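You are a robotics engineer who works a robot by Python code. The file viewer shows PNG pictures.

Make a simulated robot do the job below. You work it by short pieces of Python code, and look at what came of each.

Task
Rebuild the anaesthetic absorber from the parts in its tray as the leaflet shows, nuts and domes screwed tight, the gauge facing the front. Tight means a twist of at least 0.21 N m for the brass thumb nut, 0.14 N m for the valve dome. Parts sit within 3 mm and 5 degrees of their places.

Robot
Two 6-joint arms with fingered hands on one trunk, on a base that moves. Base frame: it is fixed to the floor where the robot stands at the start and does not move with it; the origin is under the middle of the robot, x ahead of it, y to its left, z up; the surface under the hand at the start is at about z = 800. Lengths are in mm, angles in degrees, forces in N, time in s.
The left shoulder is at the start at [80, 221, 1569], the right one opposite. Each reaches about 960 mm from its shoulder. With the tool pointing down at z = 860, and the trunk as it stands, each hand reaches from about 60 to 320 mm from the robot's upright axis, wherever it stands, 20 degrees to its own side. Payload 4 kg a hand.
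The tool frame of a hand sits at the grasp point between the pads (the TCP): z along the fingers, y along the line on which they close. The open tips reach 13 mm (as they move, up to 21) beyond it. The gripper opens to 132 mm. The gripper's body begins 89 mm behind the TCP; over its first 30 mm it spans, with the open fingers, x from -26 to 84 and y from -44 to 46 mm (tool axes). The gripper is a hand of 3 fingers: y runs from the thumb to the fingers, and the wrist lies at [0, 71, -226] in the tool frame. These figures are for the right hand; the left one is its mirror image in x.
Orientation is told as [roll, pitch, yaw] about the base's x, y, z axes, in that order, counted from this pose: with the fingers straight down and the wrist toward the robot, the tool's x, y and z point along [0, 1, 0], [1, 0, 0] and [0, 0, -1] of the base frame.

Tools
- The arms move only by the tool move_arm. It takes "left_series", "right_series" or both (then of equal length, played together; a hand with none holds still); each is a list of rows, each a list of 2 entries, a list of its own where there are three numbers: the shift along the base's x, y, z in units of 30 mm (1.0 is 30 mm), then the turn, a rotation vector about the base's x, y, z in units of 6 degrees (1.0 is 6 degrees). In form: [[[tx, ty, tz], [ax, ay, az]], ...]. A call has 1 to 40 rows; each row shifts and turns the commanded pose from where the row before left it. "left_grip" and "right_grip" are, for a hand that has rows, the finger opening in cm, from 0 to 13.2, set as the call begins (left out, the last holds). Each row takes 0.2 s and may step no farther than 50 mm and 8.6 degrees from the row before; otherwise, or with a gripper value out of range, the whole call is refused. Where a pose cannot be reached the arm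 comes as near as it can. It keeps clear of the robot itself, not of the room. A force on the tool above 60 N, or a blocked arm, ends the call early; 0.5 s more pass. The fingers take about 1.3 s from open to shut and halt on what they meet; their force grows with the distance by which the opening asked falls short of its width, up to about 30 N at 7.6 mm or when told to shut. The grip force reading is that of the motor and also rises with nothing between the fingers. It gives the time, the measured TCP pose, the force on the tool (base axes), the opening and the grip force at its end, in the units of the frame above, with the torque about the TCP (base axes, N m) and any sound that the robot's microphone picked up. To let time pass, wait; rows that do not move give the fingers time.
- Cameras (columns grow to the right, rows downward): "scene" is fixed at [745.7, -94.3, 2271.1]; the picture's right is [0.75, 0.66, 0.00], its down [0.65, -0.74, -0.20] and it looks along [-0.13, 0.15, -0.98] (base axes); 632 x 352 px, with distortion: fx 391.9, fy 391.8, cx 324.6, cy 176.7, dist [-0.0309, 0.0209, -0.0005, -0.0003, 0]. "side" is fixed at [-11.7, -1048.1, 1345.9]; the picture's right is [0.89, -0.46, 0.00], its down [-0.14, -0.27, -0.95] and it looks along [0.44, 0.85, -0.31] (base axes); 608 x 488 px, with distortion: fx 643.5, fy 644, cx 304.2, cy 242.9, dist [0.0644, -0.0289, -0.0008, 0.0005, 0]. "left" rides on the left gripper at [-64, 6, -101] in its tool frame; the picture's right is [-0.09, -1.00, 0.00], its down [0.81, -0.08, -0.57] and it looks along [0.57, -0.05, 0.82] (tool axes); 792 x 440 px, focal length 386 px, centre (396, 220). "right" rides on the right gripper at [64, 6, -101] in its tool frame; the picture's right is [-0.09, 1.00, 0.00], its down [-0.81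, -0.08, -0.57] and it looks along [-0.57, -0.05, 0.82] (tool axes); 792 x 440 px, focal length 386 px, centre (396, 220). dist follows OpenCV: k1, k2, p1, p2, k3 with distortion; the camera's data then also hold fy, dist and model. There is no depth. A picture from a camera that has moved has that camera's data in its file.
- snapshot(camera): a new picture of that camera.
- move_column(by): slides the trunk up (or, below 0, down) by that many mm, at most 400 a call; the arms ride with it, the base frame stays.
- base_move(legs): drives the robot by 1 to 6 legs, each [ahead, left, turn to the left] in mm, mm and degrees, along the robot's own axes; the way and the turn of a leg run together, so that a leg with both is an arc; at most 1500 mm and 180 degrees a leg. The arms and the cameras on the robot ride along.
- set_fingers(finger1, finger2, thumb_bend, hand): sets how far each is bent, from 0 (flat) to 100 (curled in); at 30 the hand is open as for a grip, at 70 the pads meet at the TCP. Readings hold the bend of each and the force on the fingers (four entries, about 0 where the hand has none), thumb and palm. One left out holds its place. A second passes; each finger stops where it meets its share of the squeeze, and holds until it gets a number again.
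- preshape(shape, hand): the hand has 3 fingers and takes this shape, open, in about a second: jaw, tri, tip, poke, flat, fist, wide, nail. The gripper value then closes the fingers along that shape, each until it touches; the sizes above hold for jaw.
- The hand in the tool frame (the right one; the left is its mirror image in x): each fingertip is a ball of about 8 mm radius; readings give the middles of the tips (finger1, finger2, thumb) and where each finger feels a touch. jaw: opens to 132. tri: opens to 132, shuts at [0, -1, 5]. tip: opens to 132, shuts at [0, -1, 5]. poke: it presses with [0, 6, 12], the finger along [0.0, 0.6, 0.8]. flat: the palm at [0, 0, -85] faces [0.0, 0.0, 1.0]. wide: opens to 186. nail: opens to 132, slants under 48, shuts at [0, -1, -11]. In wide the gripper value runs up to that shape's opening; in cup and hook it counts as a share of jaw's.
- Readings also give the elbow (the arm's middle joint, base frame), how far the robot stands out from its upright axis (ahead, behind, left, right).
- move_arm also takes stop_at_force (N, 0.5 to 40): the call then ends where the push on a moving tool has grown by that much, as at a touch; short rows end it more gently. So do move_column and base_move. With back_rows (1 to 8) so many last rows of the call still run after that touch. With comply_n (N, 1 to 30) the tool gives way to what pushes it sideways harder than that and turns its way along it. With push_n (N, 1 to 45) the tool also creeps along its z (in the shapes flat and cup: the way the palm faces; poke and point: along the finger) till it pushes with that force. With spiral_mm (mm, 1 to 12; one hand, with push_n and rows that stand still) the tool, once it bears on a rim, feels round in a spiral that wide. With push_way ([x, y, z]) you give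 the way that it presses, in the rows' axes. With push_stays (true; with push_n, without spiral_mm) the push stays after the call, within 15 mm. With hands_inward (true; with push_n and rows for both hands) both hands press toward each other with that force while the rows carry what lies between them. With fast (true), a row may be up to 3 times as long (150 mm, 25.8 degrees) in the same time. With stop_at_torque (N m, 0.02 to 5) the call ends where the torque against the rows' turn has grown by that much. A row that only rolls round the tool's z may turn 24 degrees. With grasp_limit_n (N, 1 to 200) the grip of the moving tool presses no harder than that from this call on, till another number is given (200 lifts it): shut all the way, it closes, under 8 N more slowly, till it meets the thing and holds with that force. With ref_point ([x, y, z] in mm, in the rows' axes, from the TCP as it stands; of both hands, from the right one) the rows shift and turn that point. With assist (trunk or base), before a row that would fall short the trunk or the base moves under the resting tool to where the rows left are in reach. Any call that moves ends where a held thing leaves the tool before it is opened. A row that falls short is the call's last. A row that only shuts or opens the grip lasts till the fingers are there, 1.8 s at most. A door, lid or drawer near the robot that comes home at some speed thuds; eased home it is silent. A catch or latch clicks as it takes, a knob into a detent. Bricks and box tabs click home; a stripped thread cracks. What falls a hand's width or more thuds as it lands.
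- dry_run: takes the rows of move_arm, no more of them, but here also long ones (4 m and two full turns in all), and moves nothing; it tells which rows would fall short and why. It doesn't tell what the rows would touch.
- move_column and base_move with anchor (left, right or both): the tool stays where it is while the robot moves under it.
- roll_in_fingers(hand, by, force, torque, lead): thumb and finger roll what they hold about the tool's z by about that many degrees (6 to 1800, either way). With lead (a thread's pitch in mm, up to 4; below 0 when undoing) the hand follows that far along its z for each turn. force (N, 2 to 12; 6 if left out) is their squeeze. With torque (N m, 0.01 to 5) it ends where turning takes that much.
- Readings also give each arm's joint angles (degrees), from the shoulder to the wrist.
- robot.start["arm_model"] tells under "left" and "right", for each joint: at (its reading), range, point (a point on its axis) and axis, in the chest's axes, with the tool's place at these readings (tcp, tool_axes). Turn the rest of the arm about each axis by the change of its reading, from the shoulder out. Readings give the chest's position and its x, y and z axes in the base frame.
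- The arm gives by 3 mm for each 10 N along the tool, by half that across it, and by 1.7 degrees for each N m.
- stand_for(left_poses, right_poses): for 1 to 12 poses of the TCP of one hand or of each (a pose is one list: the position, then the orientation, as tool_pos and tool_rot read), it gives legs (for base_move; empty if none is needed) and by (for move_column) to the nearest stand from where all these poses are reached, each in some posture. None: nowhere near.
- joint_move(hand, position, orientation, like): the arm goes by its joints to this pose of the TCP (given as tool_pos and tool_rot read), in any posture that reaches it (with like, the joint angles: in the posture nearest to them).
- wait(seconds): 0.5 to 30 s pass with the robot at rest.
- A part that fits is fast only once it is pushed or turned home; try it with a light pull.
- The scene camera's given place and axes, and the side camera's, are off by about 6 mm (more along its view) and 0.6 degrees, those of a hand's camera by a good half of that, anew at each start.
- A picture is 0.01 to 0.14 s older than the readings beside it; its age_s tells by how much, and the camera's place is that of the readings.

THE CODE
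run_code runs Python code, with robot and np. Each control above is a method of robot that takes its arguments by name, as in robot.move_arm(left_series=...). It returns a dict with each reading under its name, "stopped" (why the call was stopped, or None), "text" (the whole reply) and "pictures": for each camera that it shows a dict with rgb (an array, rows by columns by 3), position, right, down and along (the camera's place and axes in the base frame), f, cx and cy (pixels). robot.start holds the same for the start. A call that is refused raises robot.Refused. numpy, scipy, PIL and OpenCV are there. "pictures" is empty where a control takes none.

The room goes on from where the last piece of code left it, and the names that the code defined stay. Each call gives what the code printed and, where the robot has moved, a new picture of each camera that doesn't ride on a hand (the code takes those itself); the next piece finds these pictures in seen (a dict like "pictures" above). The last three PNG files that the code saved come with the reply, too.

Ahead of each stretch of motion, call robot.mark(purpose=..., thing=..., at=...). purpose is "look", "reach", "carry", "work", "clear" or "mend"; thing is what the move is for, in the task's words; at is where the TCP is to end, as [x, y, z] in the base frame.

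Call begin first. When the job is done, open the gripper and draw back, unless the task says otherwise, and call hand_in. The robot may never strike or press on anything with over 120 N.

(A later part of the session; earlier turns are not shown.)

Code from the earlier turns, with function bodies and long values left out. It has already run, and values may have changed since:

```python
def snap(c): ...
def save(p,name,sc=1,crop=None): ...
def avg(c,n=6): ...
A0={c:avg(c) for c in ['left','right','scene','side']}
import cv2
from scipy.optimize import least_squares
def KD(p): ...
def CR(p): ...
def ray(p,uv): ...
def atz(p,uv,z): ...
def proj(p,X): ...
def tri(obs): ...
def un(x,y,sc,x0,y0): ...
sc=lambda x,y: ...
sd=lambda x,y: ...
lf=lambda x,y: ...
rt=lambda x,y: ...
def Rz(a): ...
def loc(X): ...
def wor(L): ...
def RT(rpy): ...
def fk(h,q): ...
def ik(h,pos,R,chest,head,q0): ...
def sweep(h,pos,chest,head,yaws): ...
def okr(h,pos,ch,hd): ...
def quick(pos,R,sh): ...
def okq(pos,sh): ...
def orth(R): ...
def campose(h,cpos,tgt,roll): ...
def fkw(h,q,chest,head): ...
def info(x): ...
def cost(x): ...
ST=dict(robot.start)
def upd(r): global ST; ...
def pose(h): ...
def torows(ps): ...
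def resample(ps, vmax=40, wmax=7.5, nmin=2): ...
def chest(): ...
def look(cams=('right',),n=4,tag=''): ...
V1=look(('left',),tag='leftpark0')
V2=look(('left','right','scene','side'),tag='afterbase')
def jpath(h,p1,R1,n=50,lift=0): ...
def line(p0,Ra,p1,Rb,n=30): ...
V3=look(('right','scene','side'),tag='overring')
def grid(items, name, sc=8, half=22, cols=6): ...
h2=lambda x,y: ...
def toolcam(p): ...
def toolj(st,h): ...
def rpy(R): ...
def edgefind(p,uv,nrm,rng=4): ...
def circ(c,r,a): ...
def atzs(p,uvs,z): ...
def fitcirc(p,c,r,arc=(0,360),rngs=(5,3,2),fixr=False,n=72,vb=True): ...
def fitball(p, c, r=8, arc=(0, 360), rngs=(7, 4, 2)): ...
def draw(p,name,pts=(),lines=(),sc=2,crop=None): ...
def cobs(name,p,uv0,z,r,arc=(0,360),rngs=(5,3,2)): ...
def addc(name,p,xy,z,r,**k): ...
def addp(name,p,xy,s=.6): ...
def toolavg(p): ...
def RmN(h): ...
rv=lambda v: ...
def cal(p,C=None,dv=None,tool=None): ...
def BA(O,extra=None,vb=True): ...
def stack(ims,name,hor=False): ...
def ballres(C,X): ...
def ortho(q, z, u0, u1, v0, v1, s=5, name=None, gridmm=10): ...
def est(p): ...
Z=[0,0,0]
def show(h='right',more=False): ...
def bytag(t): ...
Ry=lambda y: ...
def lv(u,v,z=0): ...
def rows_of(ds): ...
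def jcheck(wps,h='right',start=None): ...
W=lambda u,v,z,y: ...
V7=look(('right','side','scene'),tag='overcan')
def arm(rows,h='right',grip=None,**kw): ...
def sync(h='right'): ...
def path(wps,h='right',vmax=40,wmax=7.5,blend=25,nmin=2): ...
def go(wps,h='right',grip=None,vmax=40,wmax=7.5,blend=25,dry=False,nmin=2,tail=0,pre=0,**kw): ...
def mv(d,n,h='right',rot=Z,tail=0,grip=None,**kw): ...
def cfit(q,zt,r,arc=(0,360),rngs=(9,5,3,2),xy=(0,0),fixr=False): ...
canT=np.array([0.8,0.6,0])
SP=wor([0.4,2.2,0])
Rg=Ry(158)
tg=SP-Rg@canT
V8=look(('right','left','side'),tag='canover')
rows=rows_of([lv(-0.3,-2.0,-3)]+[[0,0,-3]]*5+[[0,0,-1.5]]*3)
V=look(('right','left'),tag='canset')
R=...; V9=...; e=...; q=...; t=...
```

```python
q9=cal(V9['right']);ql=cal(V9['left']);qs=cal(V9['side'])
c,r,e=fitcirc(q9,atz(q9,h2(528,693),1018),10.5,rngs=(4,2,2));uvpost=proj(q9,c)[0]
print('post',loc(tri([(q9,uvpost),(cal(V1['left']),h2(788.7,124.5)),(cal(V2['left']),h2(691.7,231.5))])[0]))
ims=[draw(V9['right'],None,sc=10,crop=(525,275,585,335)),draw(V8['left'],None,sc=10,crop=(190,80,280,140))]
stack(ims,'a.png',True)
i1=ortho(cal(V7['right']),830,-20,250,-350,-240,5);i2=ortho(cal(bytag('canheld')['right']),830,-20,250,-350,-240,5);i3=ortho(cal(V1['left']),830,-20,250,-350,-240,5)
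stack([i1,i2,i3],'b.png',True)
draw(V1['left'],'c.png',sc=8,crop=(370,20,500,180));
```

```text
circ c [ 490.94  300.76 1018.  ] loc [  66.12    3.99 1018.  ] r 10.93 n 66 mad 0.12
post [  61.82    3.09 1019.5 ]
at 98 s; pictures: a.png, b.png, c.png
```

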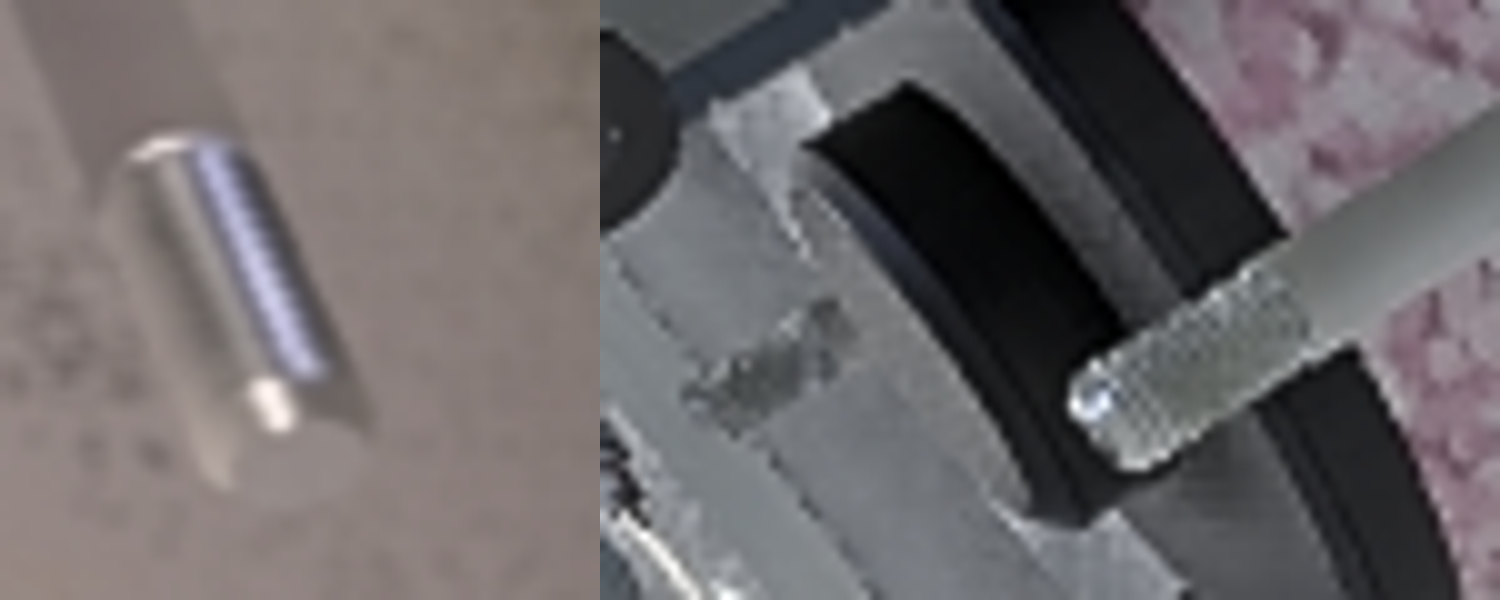

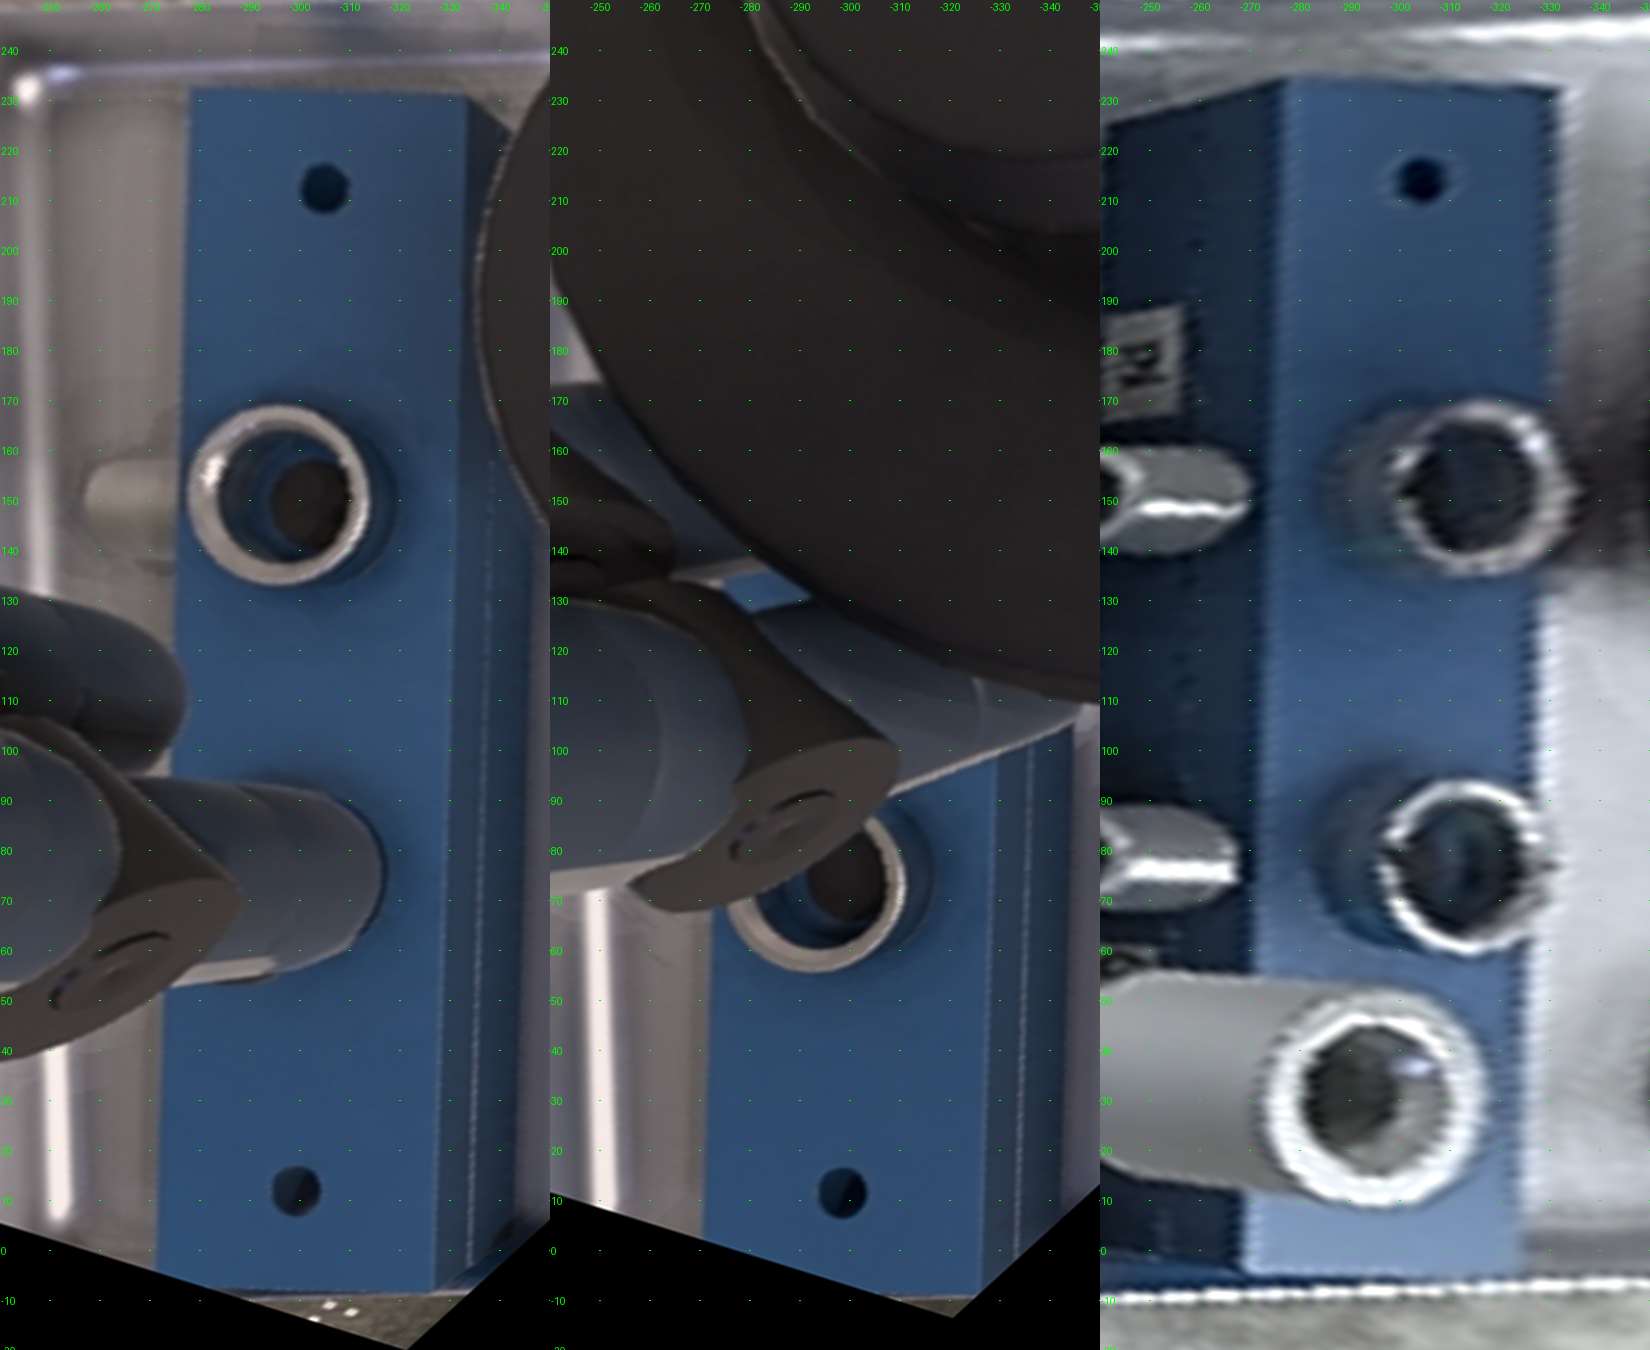

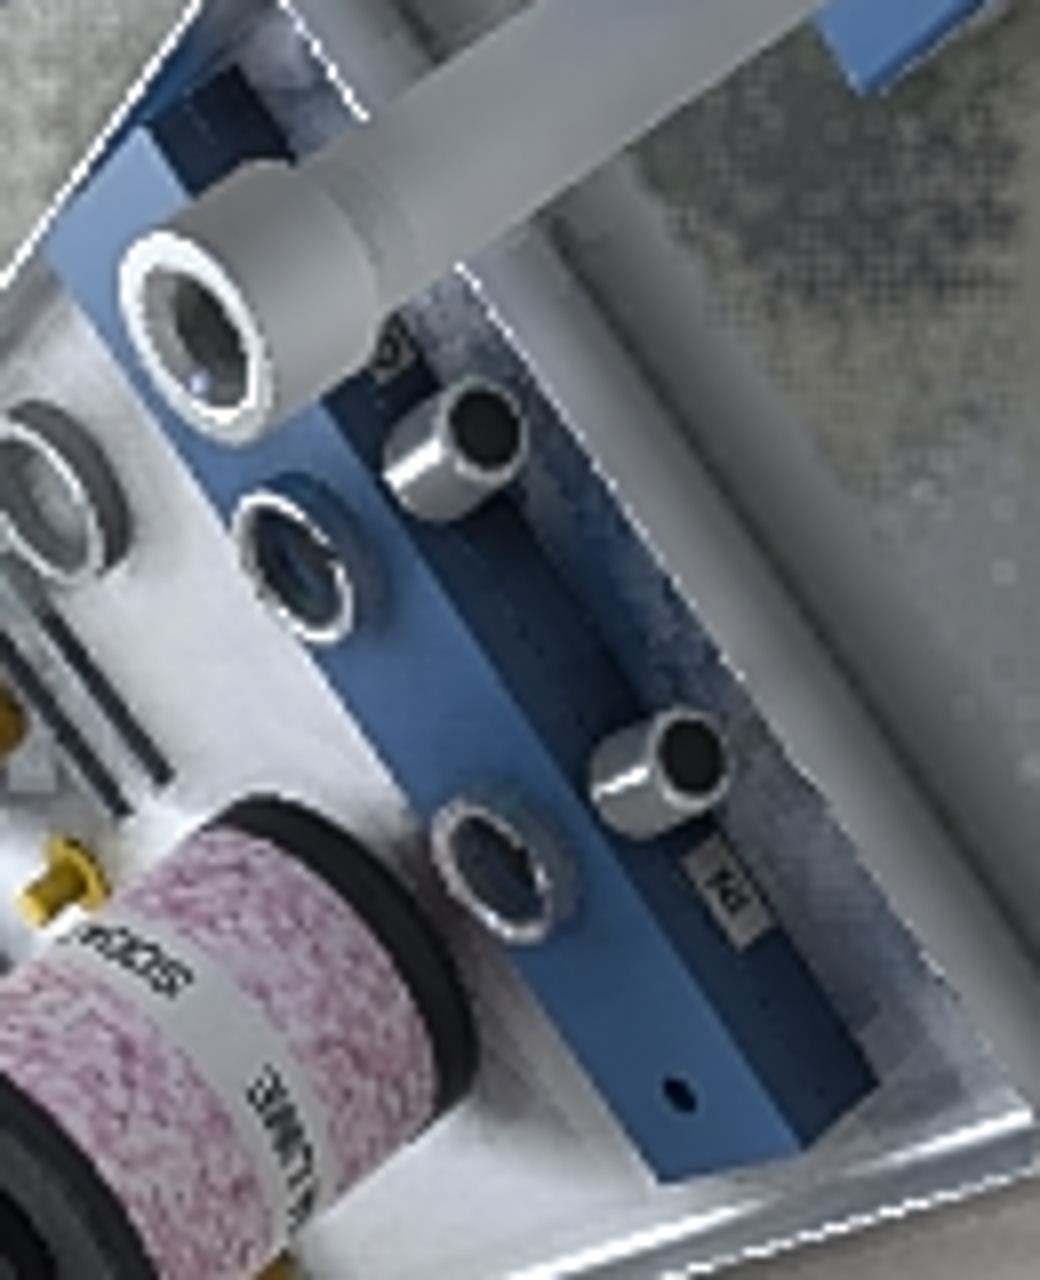

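```python
ims=[ortho(cal(p),820,130,260,-280,-220,6) for p in (V7['right'],V3['right'],V1['left'],V2['left'])]
stack(ims,'a.png',True)
print('rodL',tri([(q9,un(300,462,10,525,275)),(cal(V8['left']),un(1090-600,432,10,190,80))]))
print('rodR',tri([(cal(V8['left']),un(700-600,415,10,190,80)),(qs,un(778,376,8,140,170)),(cal(V1['left']),h2(685,66)),(cal(A0['scene']),un(396,367,6,250,80))]))
print('rodL',loc(tri([(q9,un(300,462,10,525,275)),(cal(V8['left']),un(1090-600,432,10,190,80))])[0]))
print('rodR',loc(tri([(cal(V8['left']),un(700-600,415,10,190,80)),(qs,un(778,376,8,140,170)),(cal(V1['left']),h2(685,66))])[0]))
for z in (983,985,987,989): print(z,loc(atz(q9,un(300,462,10,525,275),z)))
```

```text
rodL (array([395.47, 372.26, 987.77]), [0.6, 0.6])
rodR (array([460.56, 181.84, 985.69]), [0.5, 1.5, 0.9, 1.5])
rodL [ -1.73 102.08 987.77]
rodR [ -0.25 -97.09 986.1 ]
983 [  0.82 108.42 983.  ]
985 [  0.03 105.91 985.  ]
987 [ -0.76 103.4  987.  ]
989 [ -1.55 100.89 989.  ]
at 98 s; pictures: a.png
```

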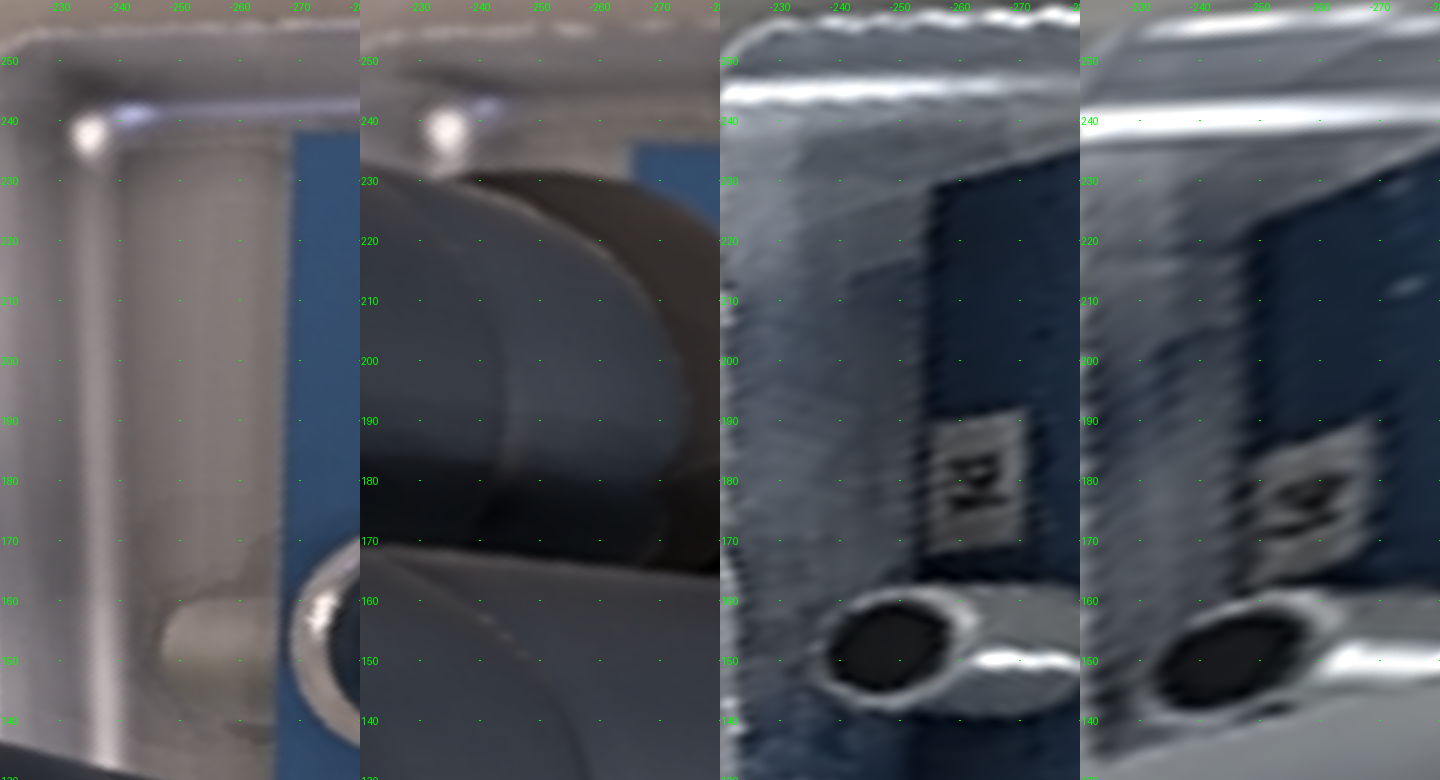

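```python
AY=0.45  # absorber's turn in the local frame
def A(u,v,z): # absorber frame -> base frame
    return wor(np.r_[np.array([0.3,2.3])+Rz(AY)[:2,:2]@[u,v],z])
OBST={'rodL':(0,100,4,988),'rodR':(0,-100,4,988),'post':(62,0,10.5,1020),'can':(0,0,48,945),'boss':(0,0,20,960)}
def clear(pts,skip=()):
    out={}
    for k,(u,v,r,zt) in OBST.items():
        if k in skip: continue
        c=A(u,v,0);dr=np.maximum(np.linalg.norm(pts[:,:2]-c[:2],axis=1)-r,0);dz=np.maximum(pts[:,2]-zt,0)
        out[k]=np.hypot(dr,dz).min()
    return out
hb=np.array([[x,y,z] for x in np.linspace(-120,120,49) for y in np.linspace(-55,1,8) for z in (20.5,-5.5)])
carry=[W(113,-276,824.5,106.8),W(113,-276,875,106.8),W(70,-240,985,140),W(10,-140,1048,175),(A(-27,0,1045),Ry(198.95)),(A(-27,0,1016),Ry(198.95))]
jcheck([W(40,-160,1010,158),W(105,-262,915,112),carry[0]]+carry[1:]+[(A(-27,0,965),Ry(198.95))])
for a,b in zip(carry[:-1],carry[1:]):
    cs=[clear(p+hb@R.T) for p,R in line(*a,*b,n=20)];print({k:round(min(c[k] for c in cs)) for k in OBST})
```

```text
[  40. -160. 1010.] [  0.   0. 158.] q [ -35.   19.    0.  105.  -40. -107. -123.] err 0.0 maxj6 111 elbow [-265. -289. 1078.] wrist [ -14. -114. 1236.]
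[ 105. -262.  915.] [  0.   0. 112.] q [ -21.   24.    0.   80.  -41. -112.  -86.] err 0.0 maxj6 112 elbow [-218. -311. 1094.] wrist [ 101. -191. 1141.]
[ 113. -276.  824.] [  0.   0. 107.] q [ -19.   25.    0.   62.  -38. -101.  -73.] err 0.0 maxj6 110 elbow [-207. -314. 1100.] wrist [ 115. -205. 1050.]
[ 113. -276.  875.] [  0.   0. 107.] q [ -19.   25.    0.   72.  -39. -108.  -79.] err 0.0 maxj6 108 elbow [-211. -315. 1098.] wrist [ 115. -205. 1101.]
[  70. -240.  985.] [  0.   0. 140.] q [ -25.   18.    0.  101.  -42. -108. -114.] err 0.0 maxj6 109 elbow [-255. -313. 1077.] wrist [  33. -180. 1211.]
[  10. -140. 1048.] [  0.   0. 175.] q [ -38.   17.    0.  114.  -36. -106. -137.] err 0.0 maxj6 108 elbow [-276. -286. 1075.] wrist [ -55. -112. 1274.]
[ -27.    2. 1045.] [   0.    0. -161.] q [ -52.   24.    0.  104.  -30.  -98. -141.] err 0.0 maxj6 105 elbow [-279. -231. 1093.] wrist [ -97.    2. 1271.]
[ -27.    2. 1016.] [   0.    0. -161.] q [ -52.   22.    0.  101.  -30.  -95. -139.] err 0.0 maxj6 98 elbow [-286. -241. 1087.] wrist [ -97.    2. 1242.]
[-27.   2. 965.] [   0.    0. -161.] q [ -52.   18.    0.   97.  -30.  -88. -135.] err 0.0 maxj6 94 elbow [-297. -255. 1078.] wrist [ -97.    2. 1191.]
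{'rodL': 370, 'rodR': 170, 'post': 266, 'can': 226, 'boss': 254}
{'rodL': 324, 'rodR': 152, 'post': 200, 'can': 195, 'boss': 222}
{'rodL': 145, 'rodR': 44, 'post': 24, 'can': 83, 'boss': 81}
{'rodL': 36, 'rodR': 36, 'post': 6, 'can': 80, 'boss': 64}
{'rodL': 8, 'rodR': 8, 'post': 24, 'can': 50, 'boss': 36}
at 98 s; pictures: none, as the robot has not moved
```

```python
robot.mark(purpose='reach',thing='head',at=wor([113,-276,824.5]).round().tolist())
upd(robot.set_fingers(finger1=62,finger2=62,thumb_bend=32,hand='right'))
go([W(35,-150,1010,158),W(108,-268,925,113),W(113,-276,868,106.8)],blend=40)
V10=look(('right','side'),tag='overhead');q=cal(V10['right']);t,R=q['T'];print(t,loc(t),rpy(R))
draw(q,'r.png');ortho(q,830,-20,250,-350,-240,4,'a.png');
```

```text
t 102.6 right pos [623.   51.8 867.6] loc [ 112.36 -274.01  867.6 ] rot [0.4, -0.1, 106.7] F [-0.4, 0.9, 0.1] T [0.02, 0.01, 0.01] w 78.8 gf 0.0
   q [-19.4, 24.6, 0.0, 71.5, -39.0, -108.0, -77.7] chz 1420.9 tips [[11.9, 21.0, 5.3], [-12.1, 22.1, 5.1], [0.5, -71.9, 4.0]] ff [0.0, 0.1, 0.0, 0.0, 0.1, 0.1] bend [62.0, 62.0, 32.0]
   | right joints allow a turn about the tool's z of: [10.0, -90.0]
[622.89  52.32 867.85] [ 112.42 -273.48  867.85] [  0.29  -0.08 106.73]
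at 103 s; pictures: scene, side, r.png, a.png
```

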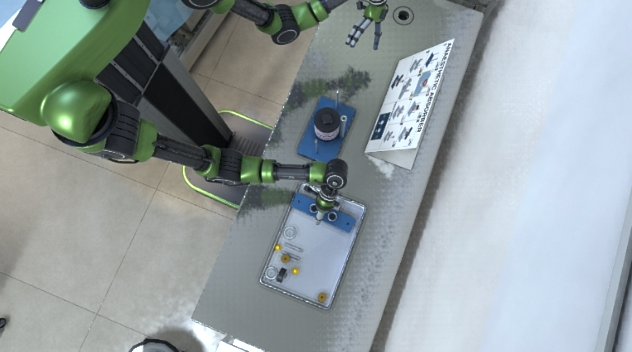

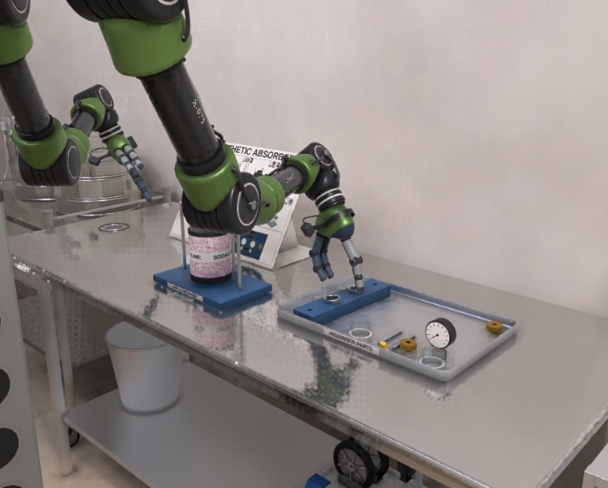

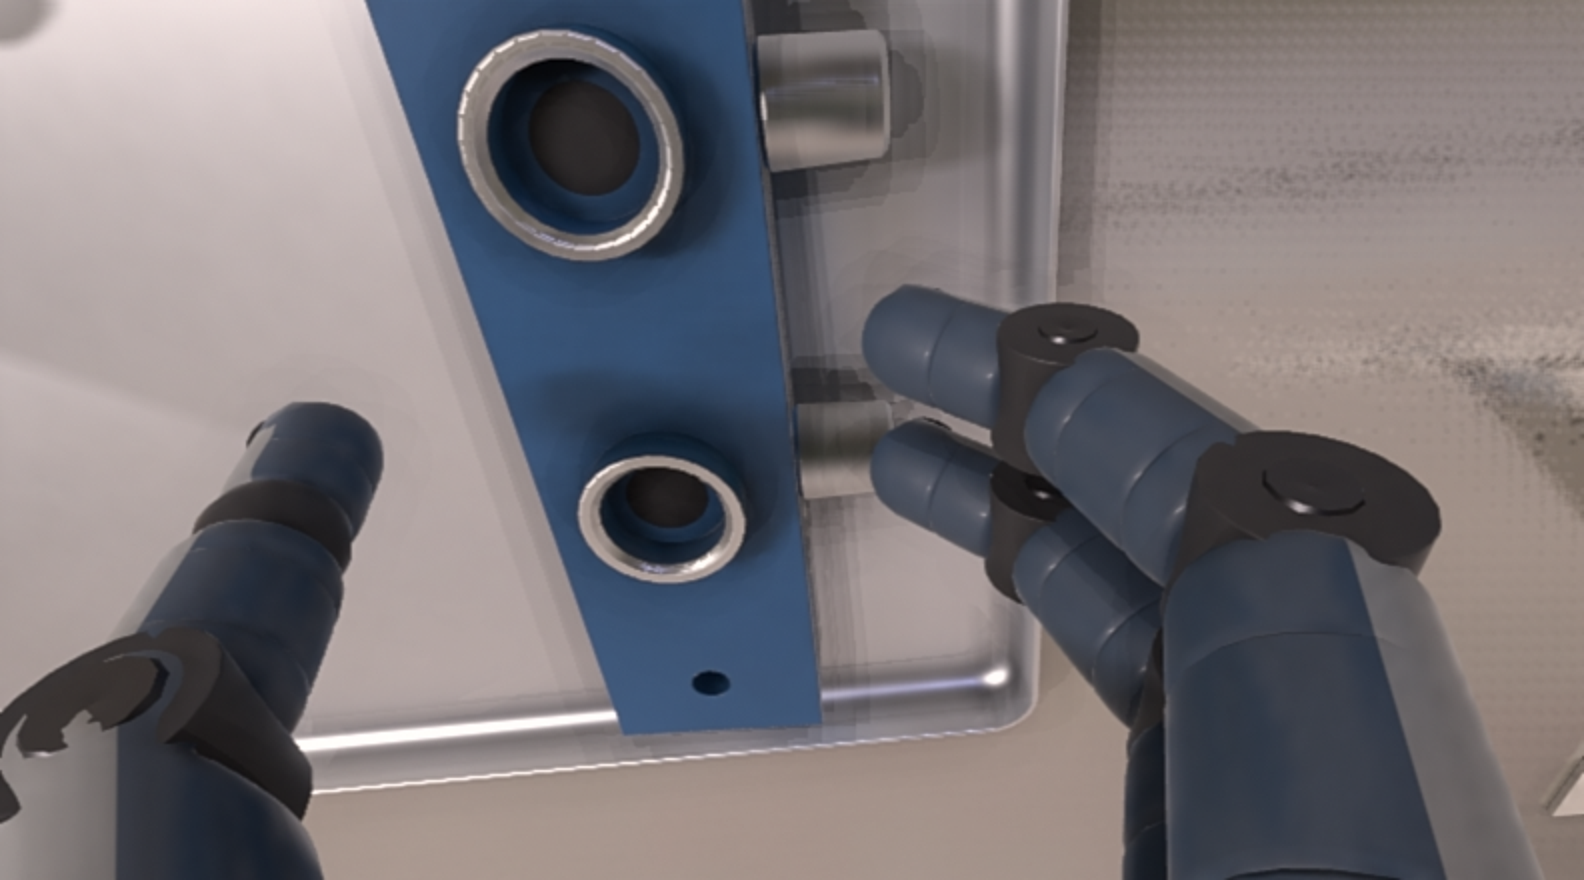

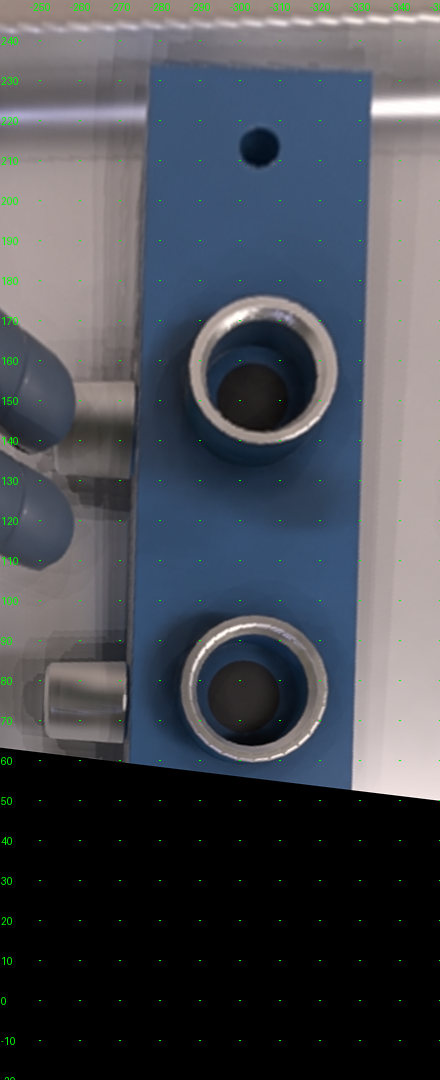

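```python
go([W(114,-275,845,106.8),W(114,-275,824.5,106.8)],vmax=18,blend=10)
upd(robot.set_fingers(finger1=75,finger2=75,thumb_bend=44,hand='right'));show()
V=look(('right',),tag='headgrip');q=cal(V['right']);t,R=q['T'];print(t,loc(t),rpy(R))
draw(q,'r.png');
```

```text
t 104.0 right pos [624.5  50.3 825.1] loc [ 113.31 -275.91  825.1 ] rot [0.4, 0.0, 106.8] F [-0.1, 0.6, 0.0] T [0.03, 0.03, 0.01] w 78.8 gf 0.0
   q [-19.3, 25.2, 0.0, 63.4, -37.8, -102.1, -73.0] chz 1420.9 tips [[11.9, 21.0, 5.3], [-12.1, 22.1, 5.1], [0.5, -71.9, 4.0]] ff [0.0, 0.0, 0.0, 0.0, 0.0, 0.0] bend [62.0, 62.0, 32.0]
   | right joints allow a turn about the tool's z of: [30.0, -90.0]
t 105.7 right pos [625.   50.2 823.8] loc [ 113.75 -276.16  823.8 ] rot [0.1, 0.1, 106.8] F [-0.3, 0.2, -0.8] T [0.15, 0.05, 0.03] w 53.9 gf 17.3
   q [-19.3, 25.0, 0.0, 63.5, -38.0, -102.0, -72.9] chz 1420.9 tips [[11.6, 2.7, 0.9], [-12.3, 2.6, 0.4], [0.0, -64.1, 2.2]] ff [8.9, 8.8, 0.0, 0.1, 17.0, 0.0] bend [73.0, 73.0, 40.0]
   | right_mean force: [-0.21, 0.87, 0.01]
   | right_touch: [[12.3, -1.5, 0.5], [-12.0, -1.8, 1.5], [0.2, -58.4, -2.2]]
[624.31  51.21 824.03] [ 113.41 -274.99  824.03] [  0.11   0.08 106.81]
at 106 s; pictures: scene, side, r.png
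```

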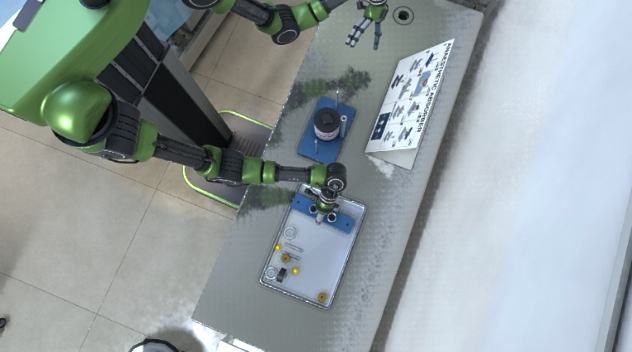

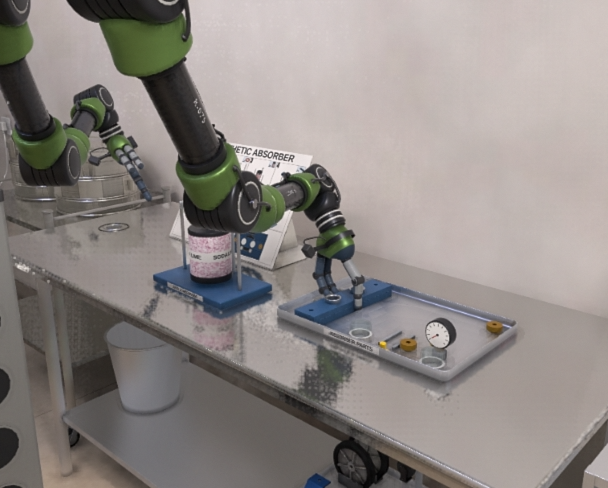

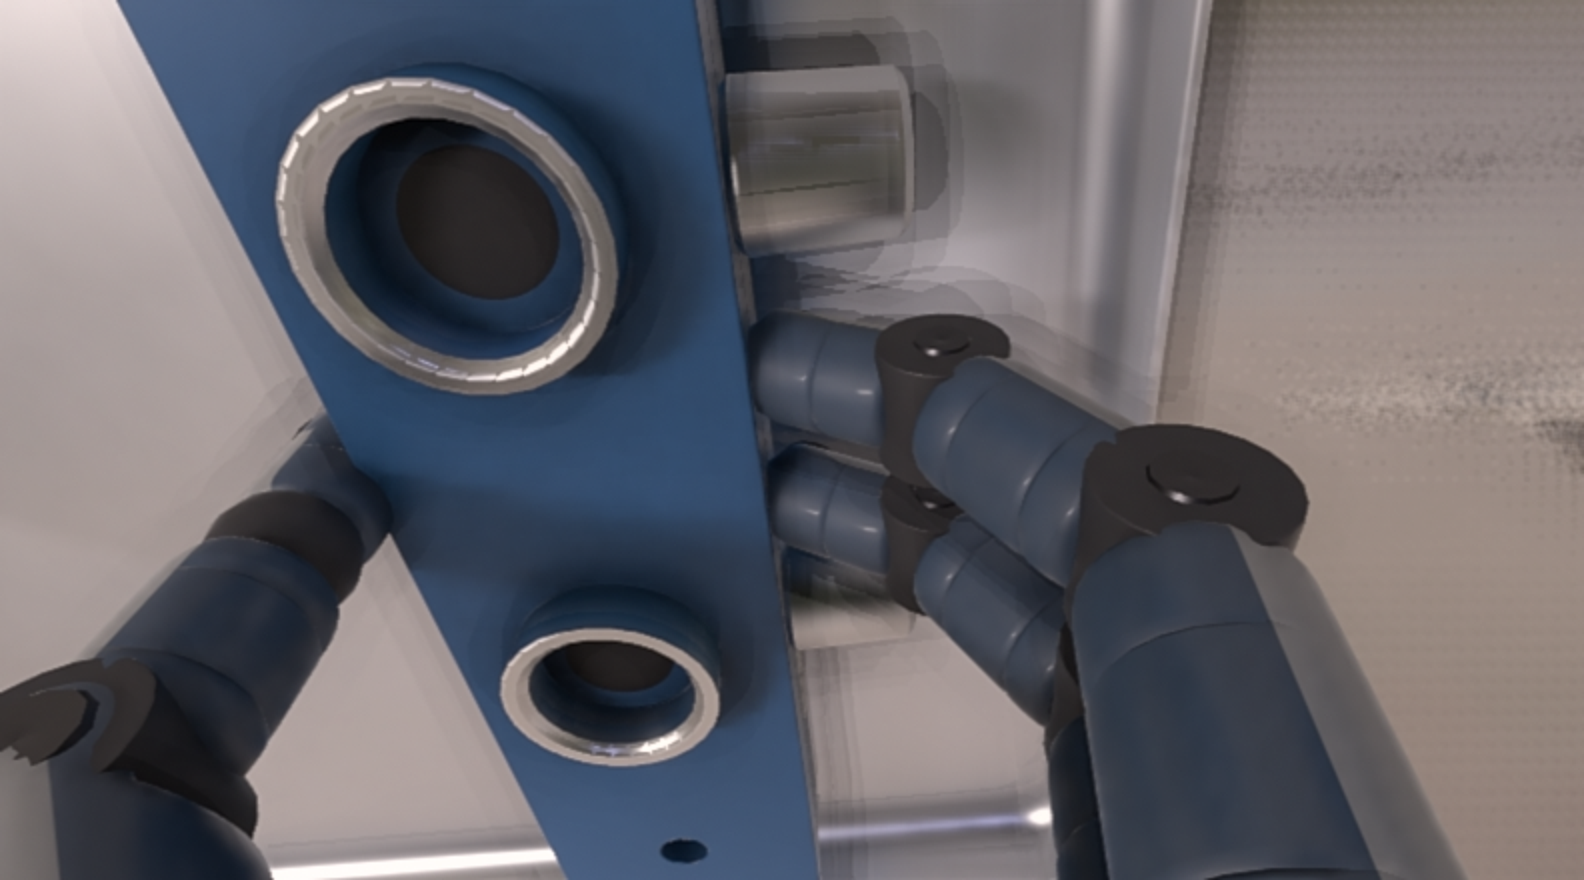

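```python
def headpose(q,vb=True,init=None):
    # fit the head's pose in the tool frame from its seat rims, far hole and long top edges
    t,R=q['T'];x=np.array(init if init is not None else HP,float)
    def model(x):
        Rh=R@rv(x[3:]);o=t+R@x[:3];F=lambda P:o+P@Rh.T
        a=np.radians(np.arange(0,360,6.));cs=[]
        for xc,z,r in ((38,-10,14.3),(-38,-10,14.3),(-100,0,5)): cs.append((F(np.c_[xc+r*np.cos(a),r*np.sin(a),np.full(60,z)]),F(np.c_[xc+r*np.cos(a+.01),r*np.sin(a+.01),np.full(60,z)])))
        xs=np.r_[np.linspace(-110,-30,25),np.linspace(18,70,20)]
        for y in (-28,28): cs.append((F(np.c_[xs,np.full(45,y),np.zeros(45)]),F(np.c_[xs+.1,np.full(45,y),np.zeros(45)])))
        return np.vstack([c[0] for c in cs]),np.vstack([c[1] for c in cs])
    for rg in (6,4,3,2):
        P,Q=model(x);uv=proj(q,P);tg=proj(q,Q)-uv;nr=np.c_[tg[:,1],-tg[:,0]];nr/=np.linalg.norm(nr,axis=1)[:,None]
        e,ok=edgefind(q,uv,nr,rg)
        s=least_squares(lambda x:((proj(q,model(x)[0])-e)*nr).sum(1)[ok],x,loss='cauchy',f_scale=.6);x=s.x
    if vb: print('head in tool',x,'mad %.2f'%np.median(abs(s.fun)),ok.sum())
    return x,e[ok],proj(q,model(x)[0])
HP=np.array([0,-30,-6,0,0,0.])
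HP,e,m=headpose(q);im0=draw(q,None,[m])
robot.mark(purpose='carry',thing='head',at=A(-30,0,965).round().tolist())
arm(rows_of([[0,0,3],[0,0,8],[0,0,14],[0,0,15],[0,0,10],Z,Z]))
V=look(('right','side'),tag='headheld');q=cal(V['right']);t,R=q['T'];print(t,loc(t),rpy(R))
HP1,e,m=headpose(q);draw(q,'r.png',[m]);save(V['side'],'s.png',8,(280,200,400,330))
```

```text
head in tool [ -0.04 -29.46  -8.2    0.48   0.42   0.32] mad 0.26 208
t 107.9 right pos [624.6  50.4 872.5] loc [ 113.43 -275.85  872.5 ] rot [0.1, 0.1, 106.8] F [0.1, 0.2, -6.3] T [0.15, 0.01, 0.0] w 53.9 gf 17.6
   q [-19.3, 24.3, 0.0, 72.8, -39.5, -108.7, -78.5] chz 1421.3 tips [[11.6, 2.7, 0.9], [-12.3, 2.6, 0.4], [0.0, -64.1, 2.2]] ff [8.6, 8.6, 0.0, 0.0, 17.0, 0.0] bend [73.0, 73.0, 40.0]
   | right_mean force: [-0.13, -0.04, -5.93]
   | right_touch: [[12.3, -2.2, 1.1], [-12.6, -1.4, 1.0], [-0.7, -57.9, -1.1]]
   | right joints allow a turn about the tool's z of: [10.0, -90.0]
[624.31  50.57 872.7 ] [ 113.21 -275.59  872.7 ] [  0.1    0.16 106.84]
head in tool [  0.08 -28.96  -8.85   0.49   0.64   0.61] mad 0.27 216
at 108 s; pictures: scene, side, r.png, s.png
```

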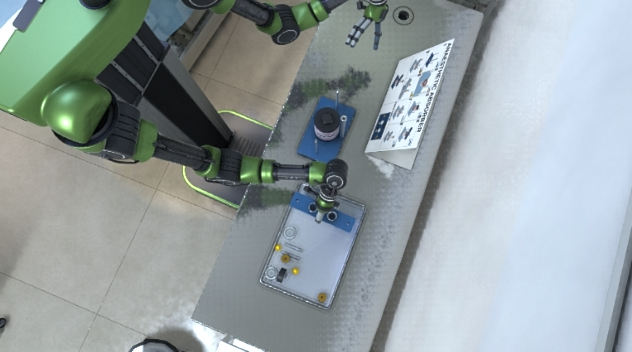

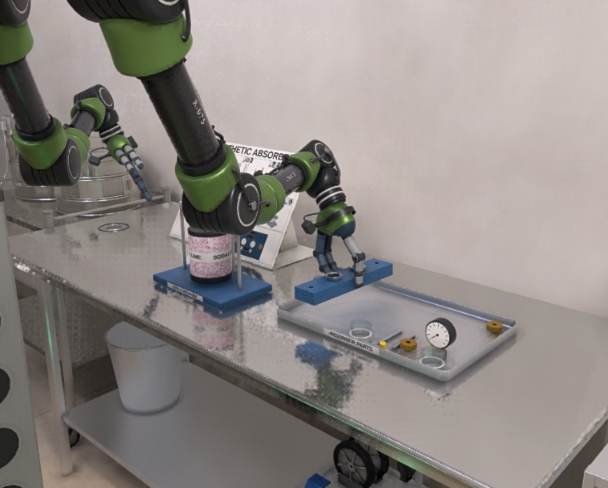

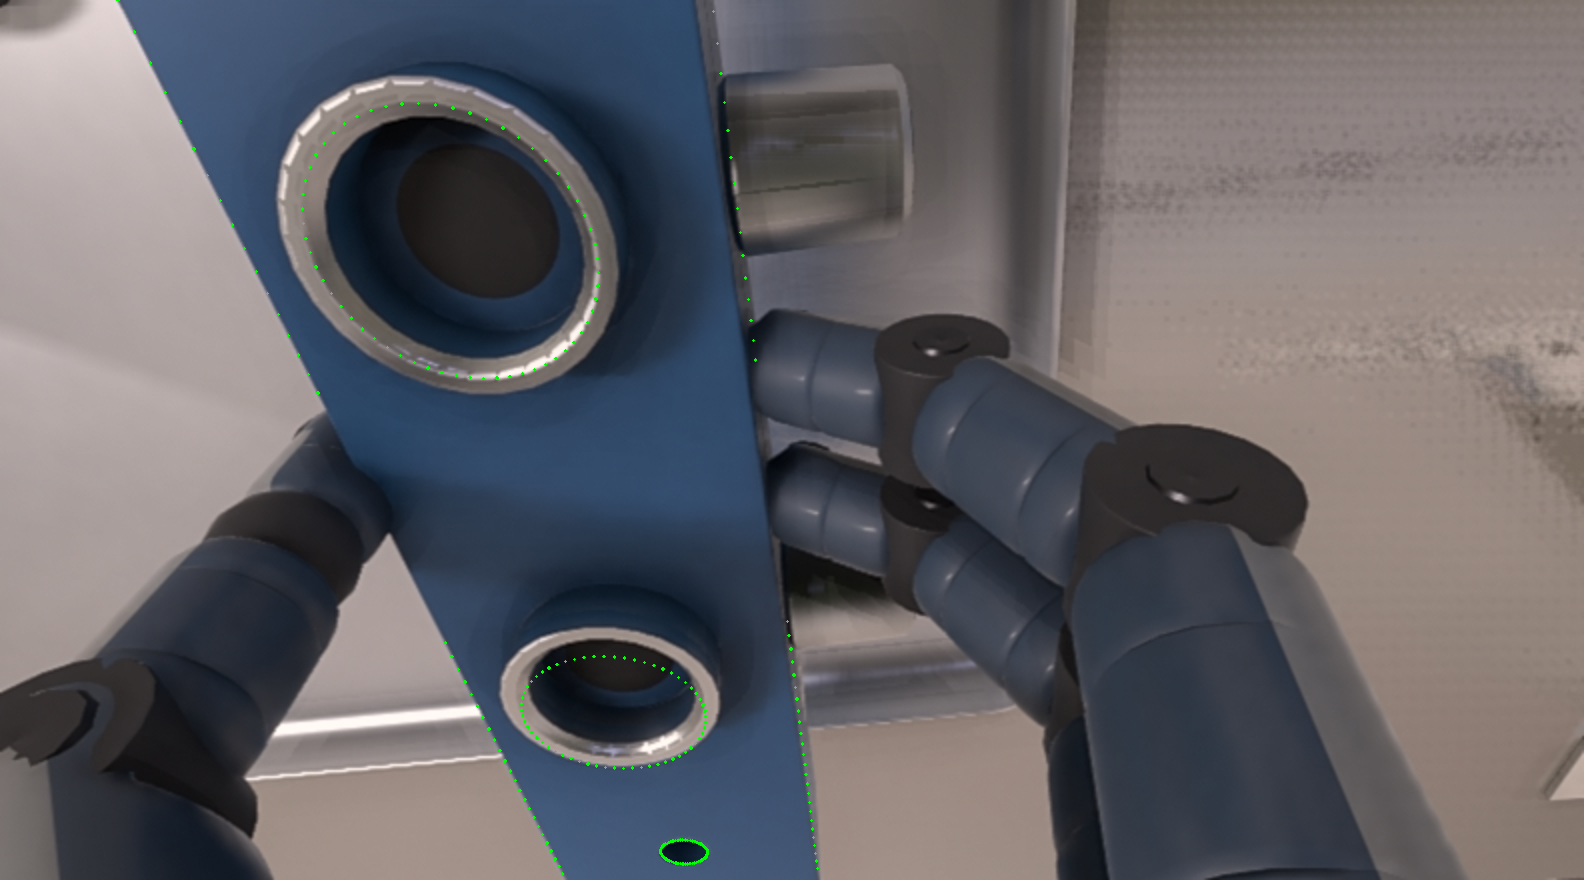

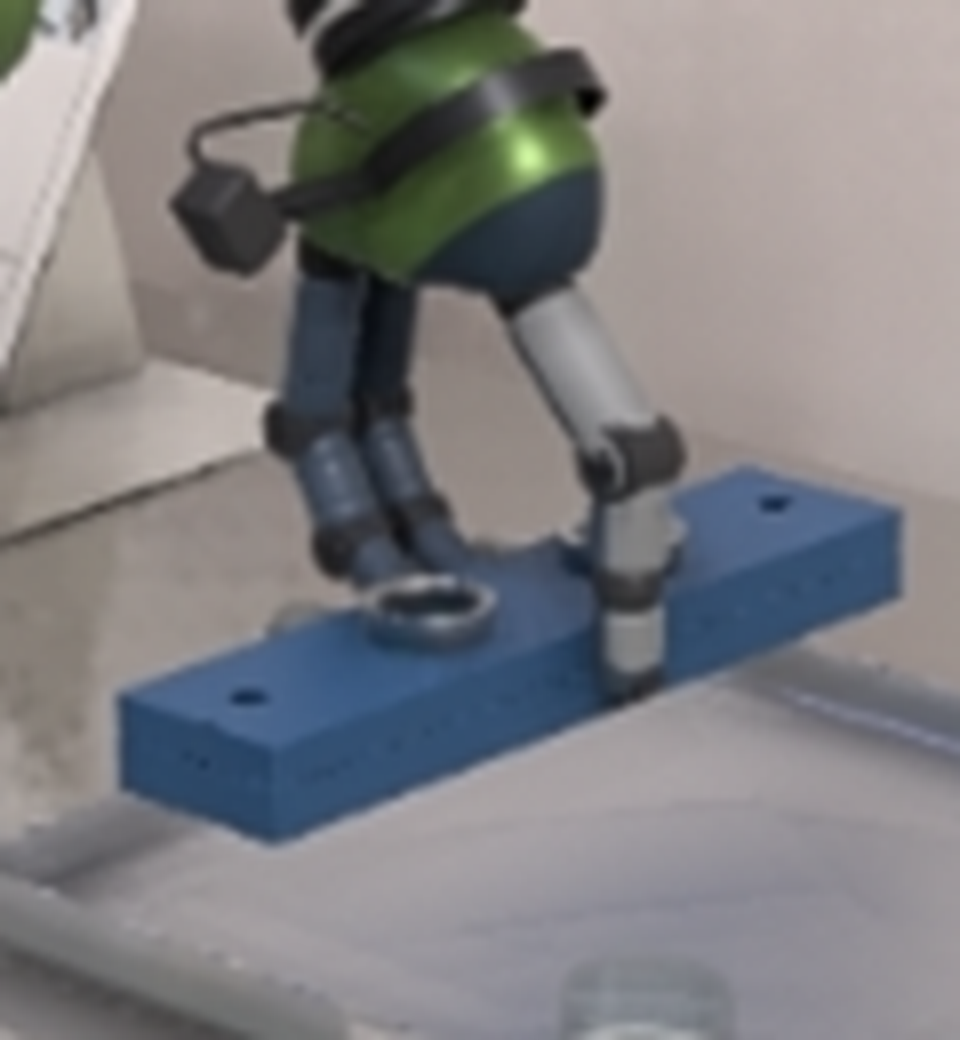

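```python
def fitline(q,P0,P1,n=40,rngs=(5,3,2)):
    P0=np.array(P0,float);P1=np.array(P1,float)
    for rg in rngs:
        P=P0+np.linspace(0,1,n)[:,None]*(P1-P0);uv=proj(q,P);tg=proj(q,P+(P1-P0)*.001)-uv;nr=np.c_[tg[:,1],-tg[:,0]];nr/=np.linalg.norm(nr,axis=1)[:,None]
        e,ok=edgefind(q,uv,nr,rg);Q=atzs(q,e[ok],P0[2]);d=(P1-P0)/np.linalg.norm(P1-P0);m=np.array([-d[1],d[0],0])
        s_=(Q-P0)@d/np.linalg.norm(P1-P0);o=(Q-P0)@m
        f=least_squares(lambda x:x[0]*(1-s_)+x[1]*s_-o,[0,0],loss='cauchy',f_scale=.2);P0=P0+m*f.x[0];P1=P1+m*f.x[1]
    return P0,P1,e[ok]
qg=cal(bytag('headgrip')['right']);t,R=qg['T'];zt=t[2]-830
F=lambda x,y:np.r_[(t+R@[x,y,zt])[:2],830]
T=lambda P:R.T@(P-t)
c,r,e=fitcirc(qg,F(-100,-29.5),5,rngs=(6,3,2));print('hole',T(c),r);E_=[e]
for y in (-57.5,-1.8):
    for xs in ((15,58),(-110,-35)):
        a,b,e=fitline(qg,F(xs[0],y),F(xs[1],y),rngs=(3,2,2));print(T(a),T(b));E_.append(e)
for z in (838,840):
  for x in (38,-38):
    c=F(x,-29.5);c[2]=z;c,r,e=fitcirc(qg,c,17,arc=(20,190),rngs=(6,3,2),vb=False);print(z,T(c),r);E_.append(e)
draw(qg,'r.png',E_)
def shift(a,b,box):
    x0,y0,x1,y1=box;g=lambda p:cv2.cvtColor(p['rgb'],cv2.COLOR_RGB2GRAY).astype(np.float32)
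    w=np.eye(2,3,dtype=np.float32);w[:,2]=[x0,y0]
    _,w=cv2.findTransformECC(g(a)[y0:y1,x0:x1],g(b),w,cv2.MOTION_TRANSLATION);return w[:,2]-[x0,y0]
HB=[(150,35,310,200),(255,305,360,385),(322,412,362,438)]
print([shift(qg,q,b) for b in HB])
```

```text
circ c [731.43  51.59 830.  ] loc [ 215.12 -308.62  830.  ] r 4.95 n 72 mad 0.17
hole [-102.64  -30.63   -6.12] 4.945619363940098
[ 14.98 -56.87  -5.85] [ 58.01 -56.57  -5.77]
Traceback (most recent call last):
  File "code64", line 16, in <module>
    a,b,e=fitline(qg,F(xs[0],y),F(xs[1],y),rngs=(3,2,2));print(T(a),T(b));E_.append(e)
          ~~~~~~~^^^^^^^^^^^^^^^^^^^^^^^^^^^^^^^^^^^^^^^
  File "code64", line 7, in fitline
    s_=(Q-P0)@d/np.linalg.norm(P1-P0);o=(Q-P0)@m
        ~^~~
ValueError: operands could not be broadcast together with shapes (0,) (3,)
at 108 s; pictures: none, as the robot has not moved
```

```python
ZH=831.3
F=lambda x,y:np.r_[(t+R@[x,y,zt])[:2],ZH]
c,r,e=fitcirc(qg,F(-100,-30),5,rngs=(6,3,2));print('hole',T(c),r);E_=[e]
for y in (-56.3,-1.7):
    for xs in ((15,58),(-105,-35)):
        try:
            a,b,e=fitline(qg,F(xs[0],y-(1.5 if xs[0]<0 else 0)),F(xs[1],y),rngs=(5,3,2));print(T(a),T(b));E_.append(e)
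        except Exception as ex: print('none')
for z in (838,839,840):
  for x in (38,-38):
    c=F(x,-29.5);c[2]=z;c,r,e=fitcirc(qg,c,17,arc=(0,220),rngs=(5,3,2),vb=False);print(z,T(c),r);E_.append(e)
draw(qg,'r.png',E_)
def shift(a,b,box):
    x0,y0,x1,y1=box;g=lambda p:cv2.cvtColor(p['rgb'],cv2.COLOR_RGB2GRAY).astype(np.float32)
    w=np.eye(2,3,dtype=np.float32);w[:,2]=[x0,y0]
    _,w=cv2.findTransformECC(g(a)[y0:y1,x0:x1],g(b),w,cv2.MOTION_TRANSLATION);return w[:,2]-[x0,y0]
HB=[(150,35,310,200),(255,305,360,385),(322,412,362,438)]
print([shift(qg,q,b) for b in HB])
```

```text
circ c [728.91  51.41 831.3 ] loc [ 212.68 -307.99  831.3 ] r 4.88 n 72 mad 0.17
hole [-100.18  -30.08   -7.42] 4.880271572701477
[ 15.02 -57.25  -7.15] [ 57.99 -54.48  -7.07]
[-104.99  -58.08   -7.39] [-34.96 -58.31  -7.25]
[15.   -2.35 -7.23] [58.   -2.14 -7.15]
[-105.02   -2.     -7.47] [-34.99  -1.94  -7.33]
838 [ 38.02 -29.81 -13.85] 17.415952927380996
838 [-40.24 -31.1  -14.  ] 17.617589612086647
839 [ 38.37 -29.42 -14.85] 17.219144743640328
839 [-38.93 -30.61 -15.  ] 17.401509731835624
840 [ 38.54 -29.68 -15.85] 16.867422324464478
840 [-37.64 -30.12 -16.  ] 17.177395547321936
[array([ 0.41, -0.64]), array([-0.04, -0.24]), array([-0.17,  0.48])]
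at 108 s; pictures: r.png
```

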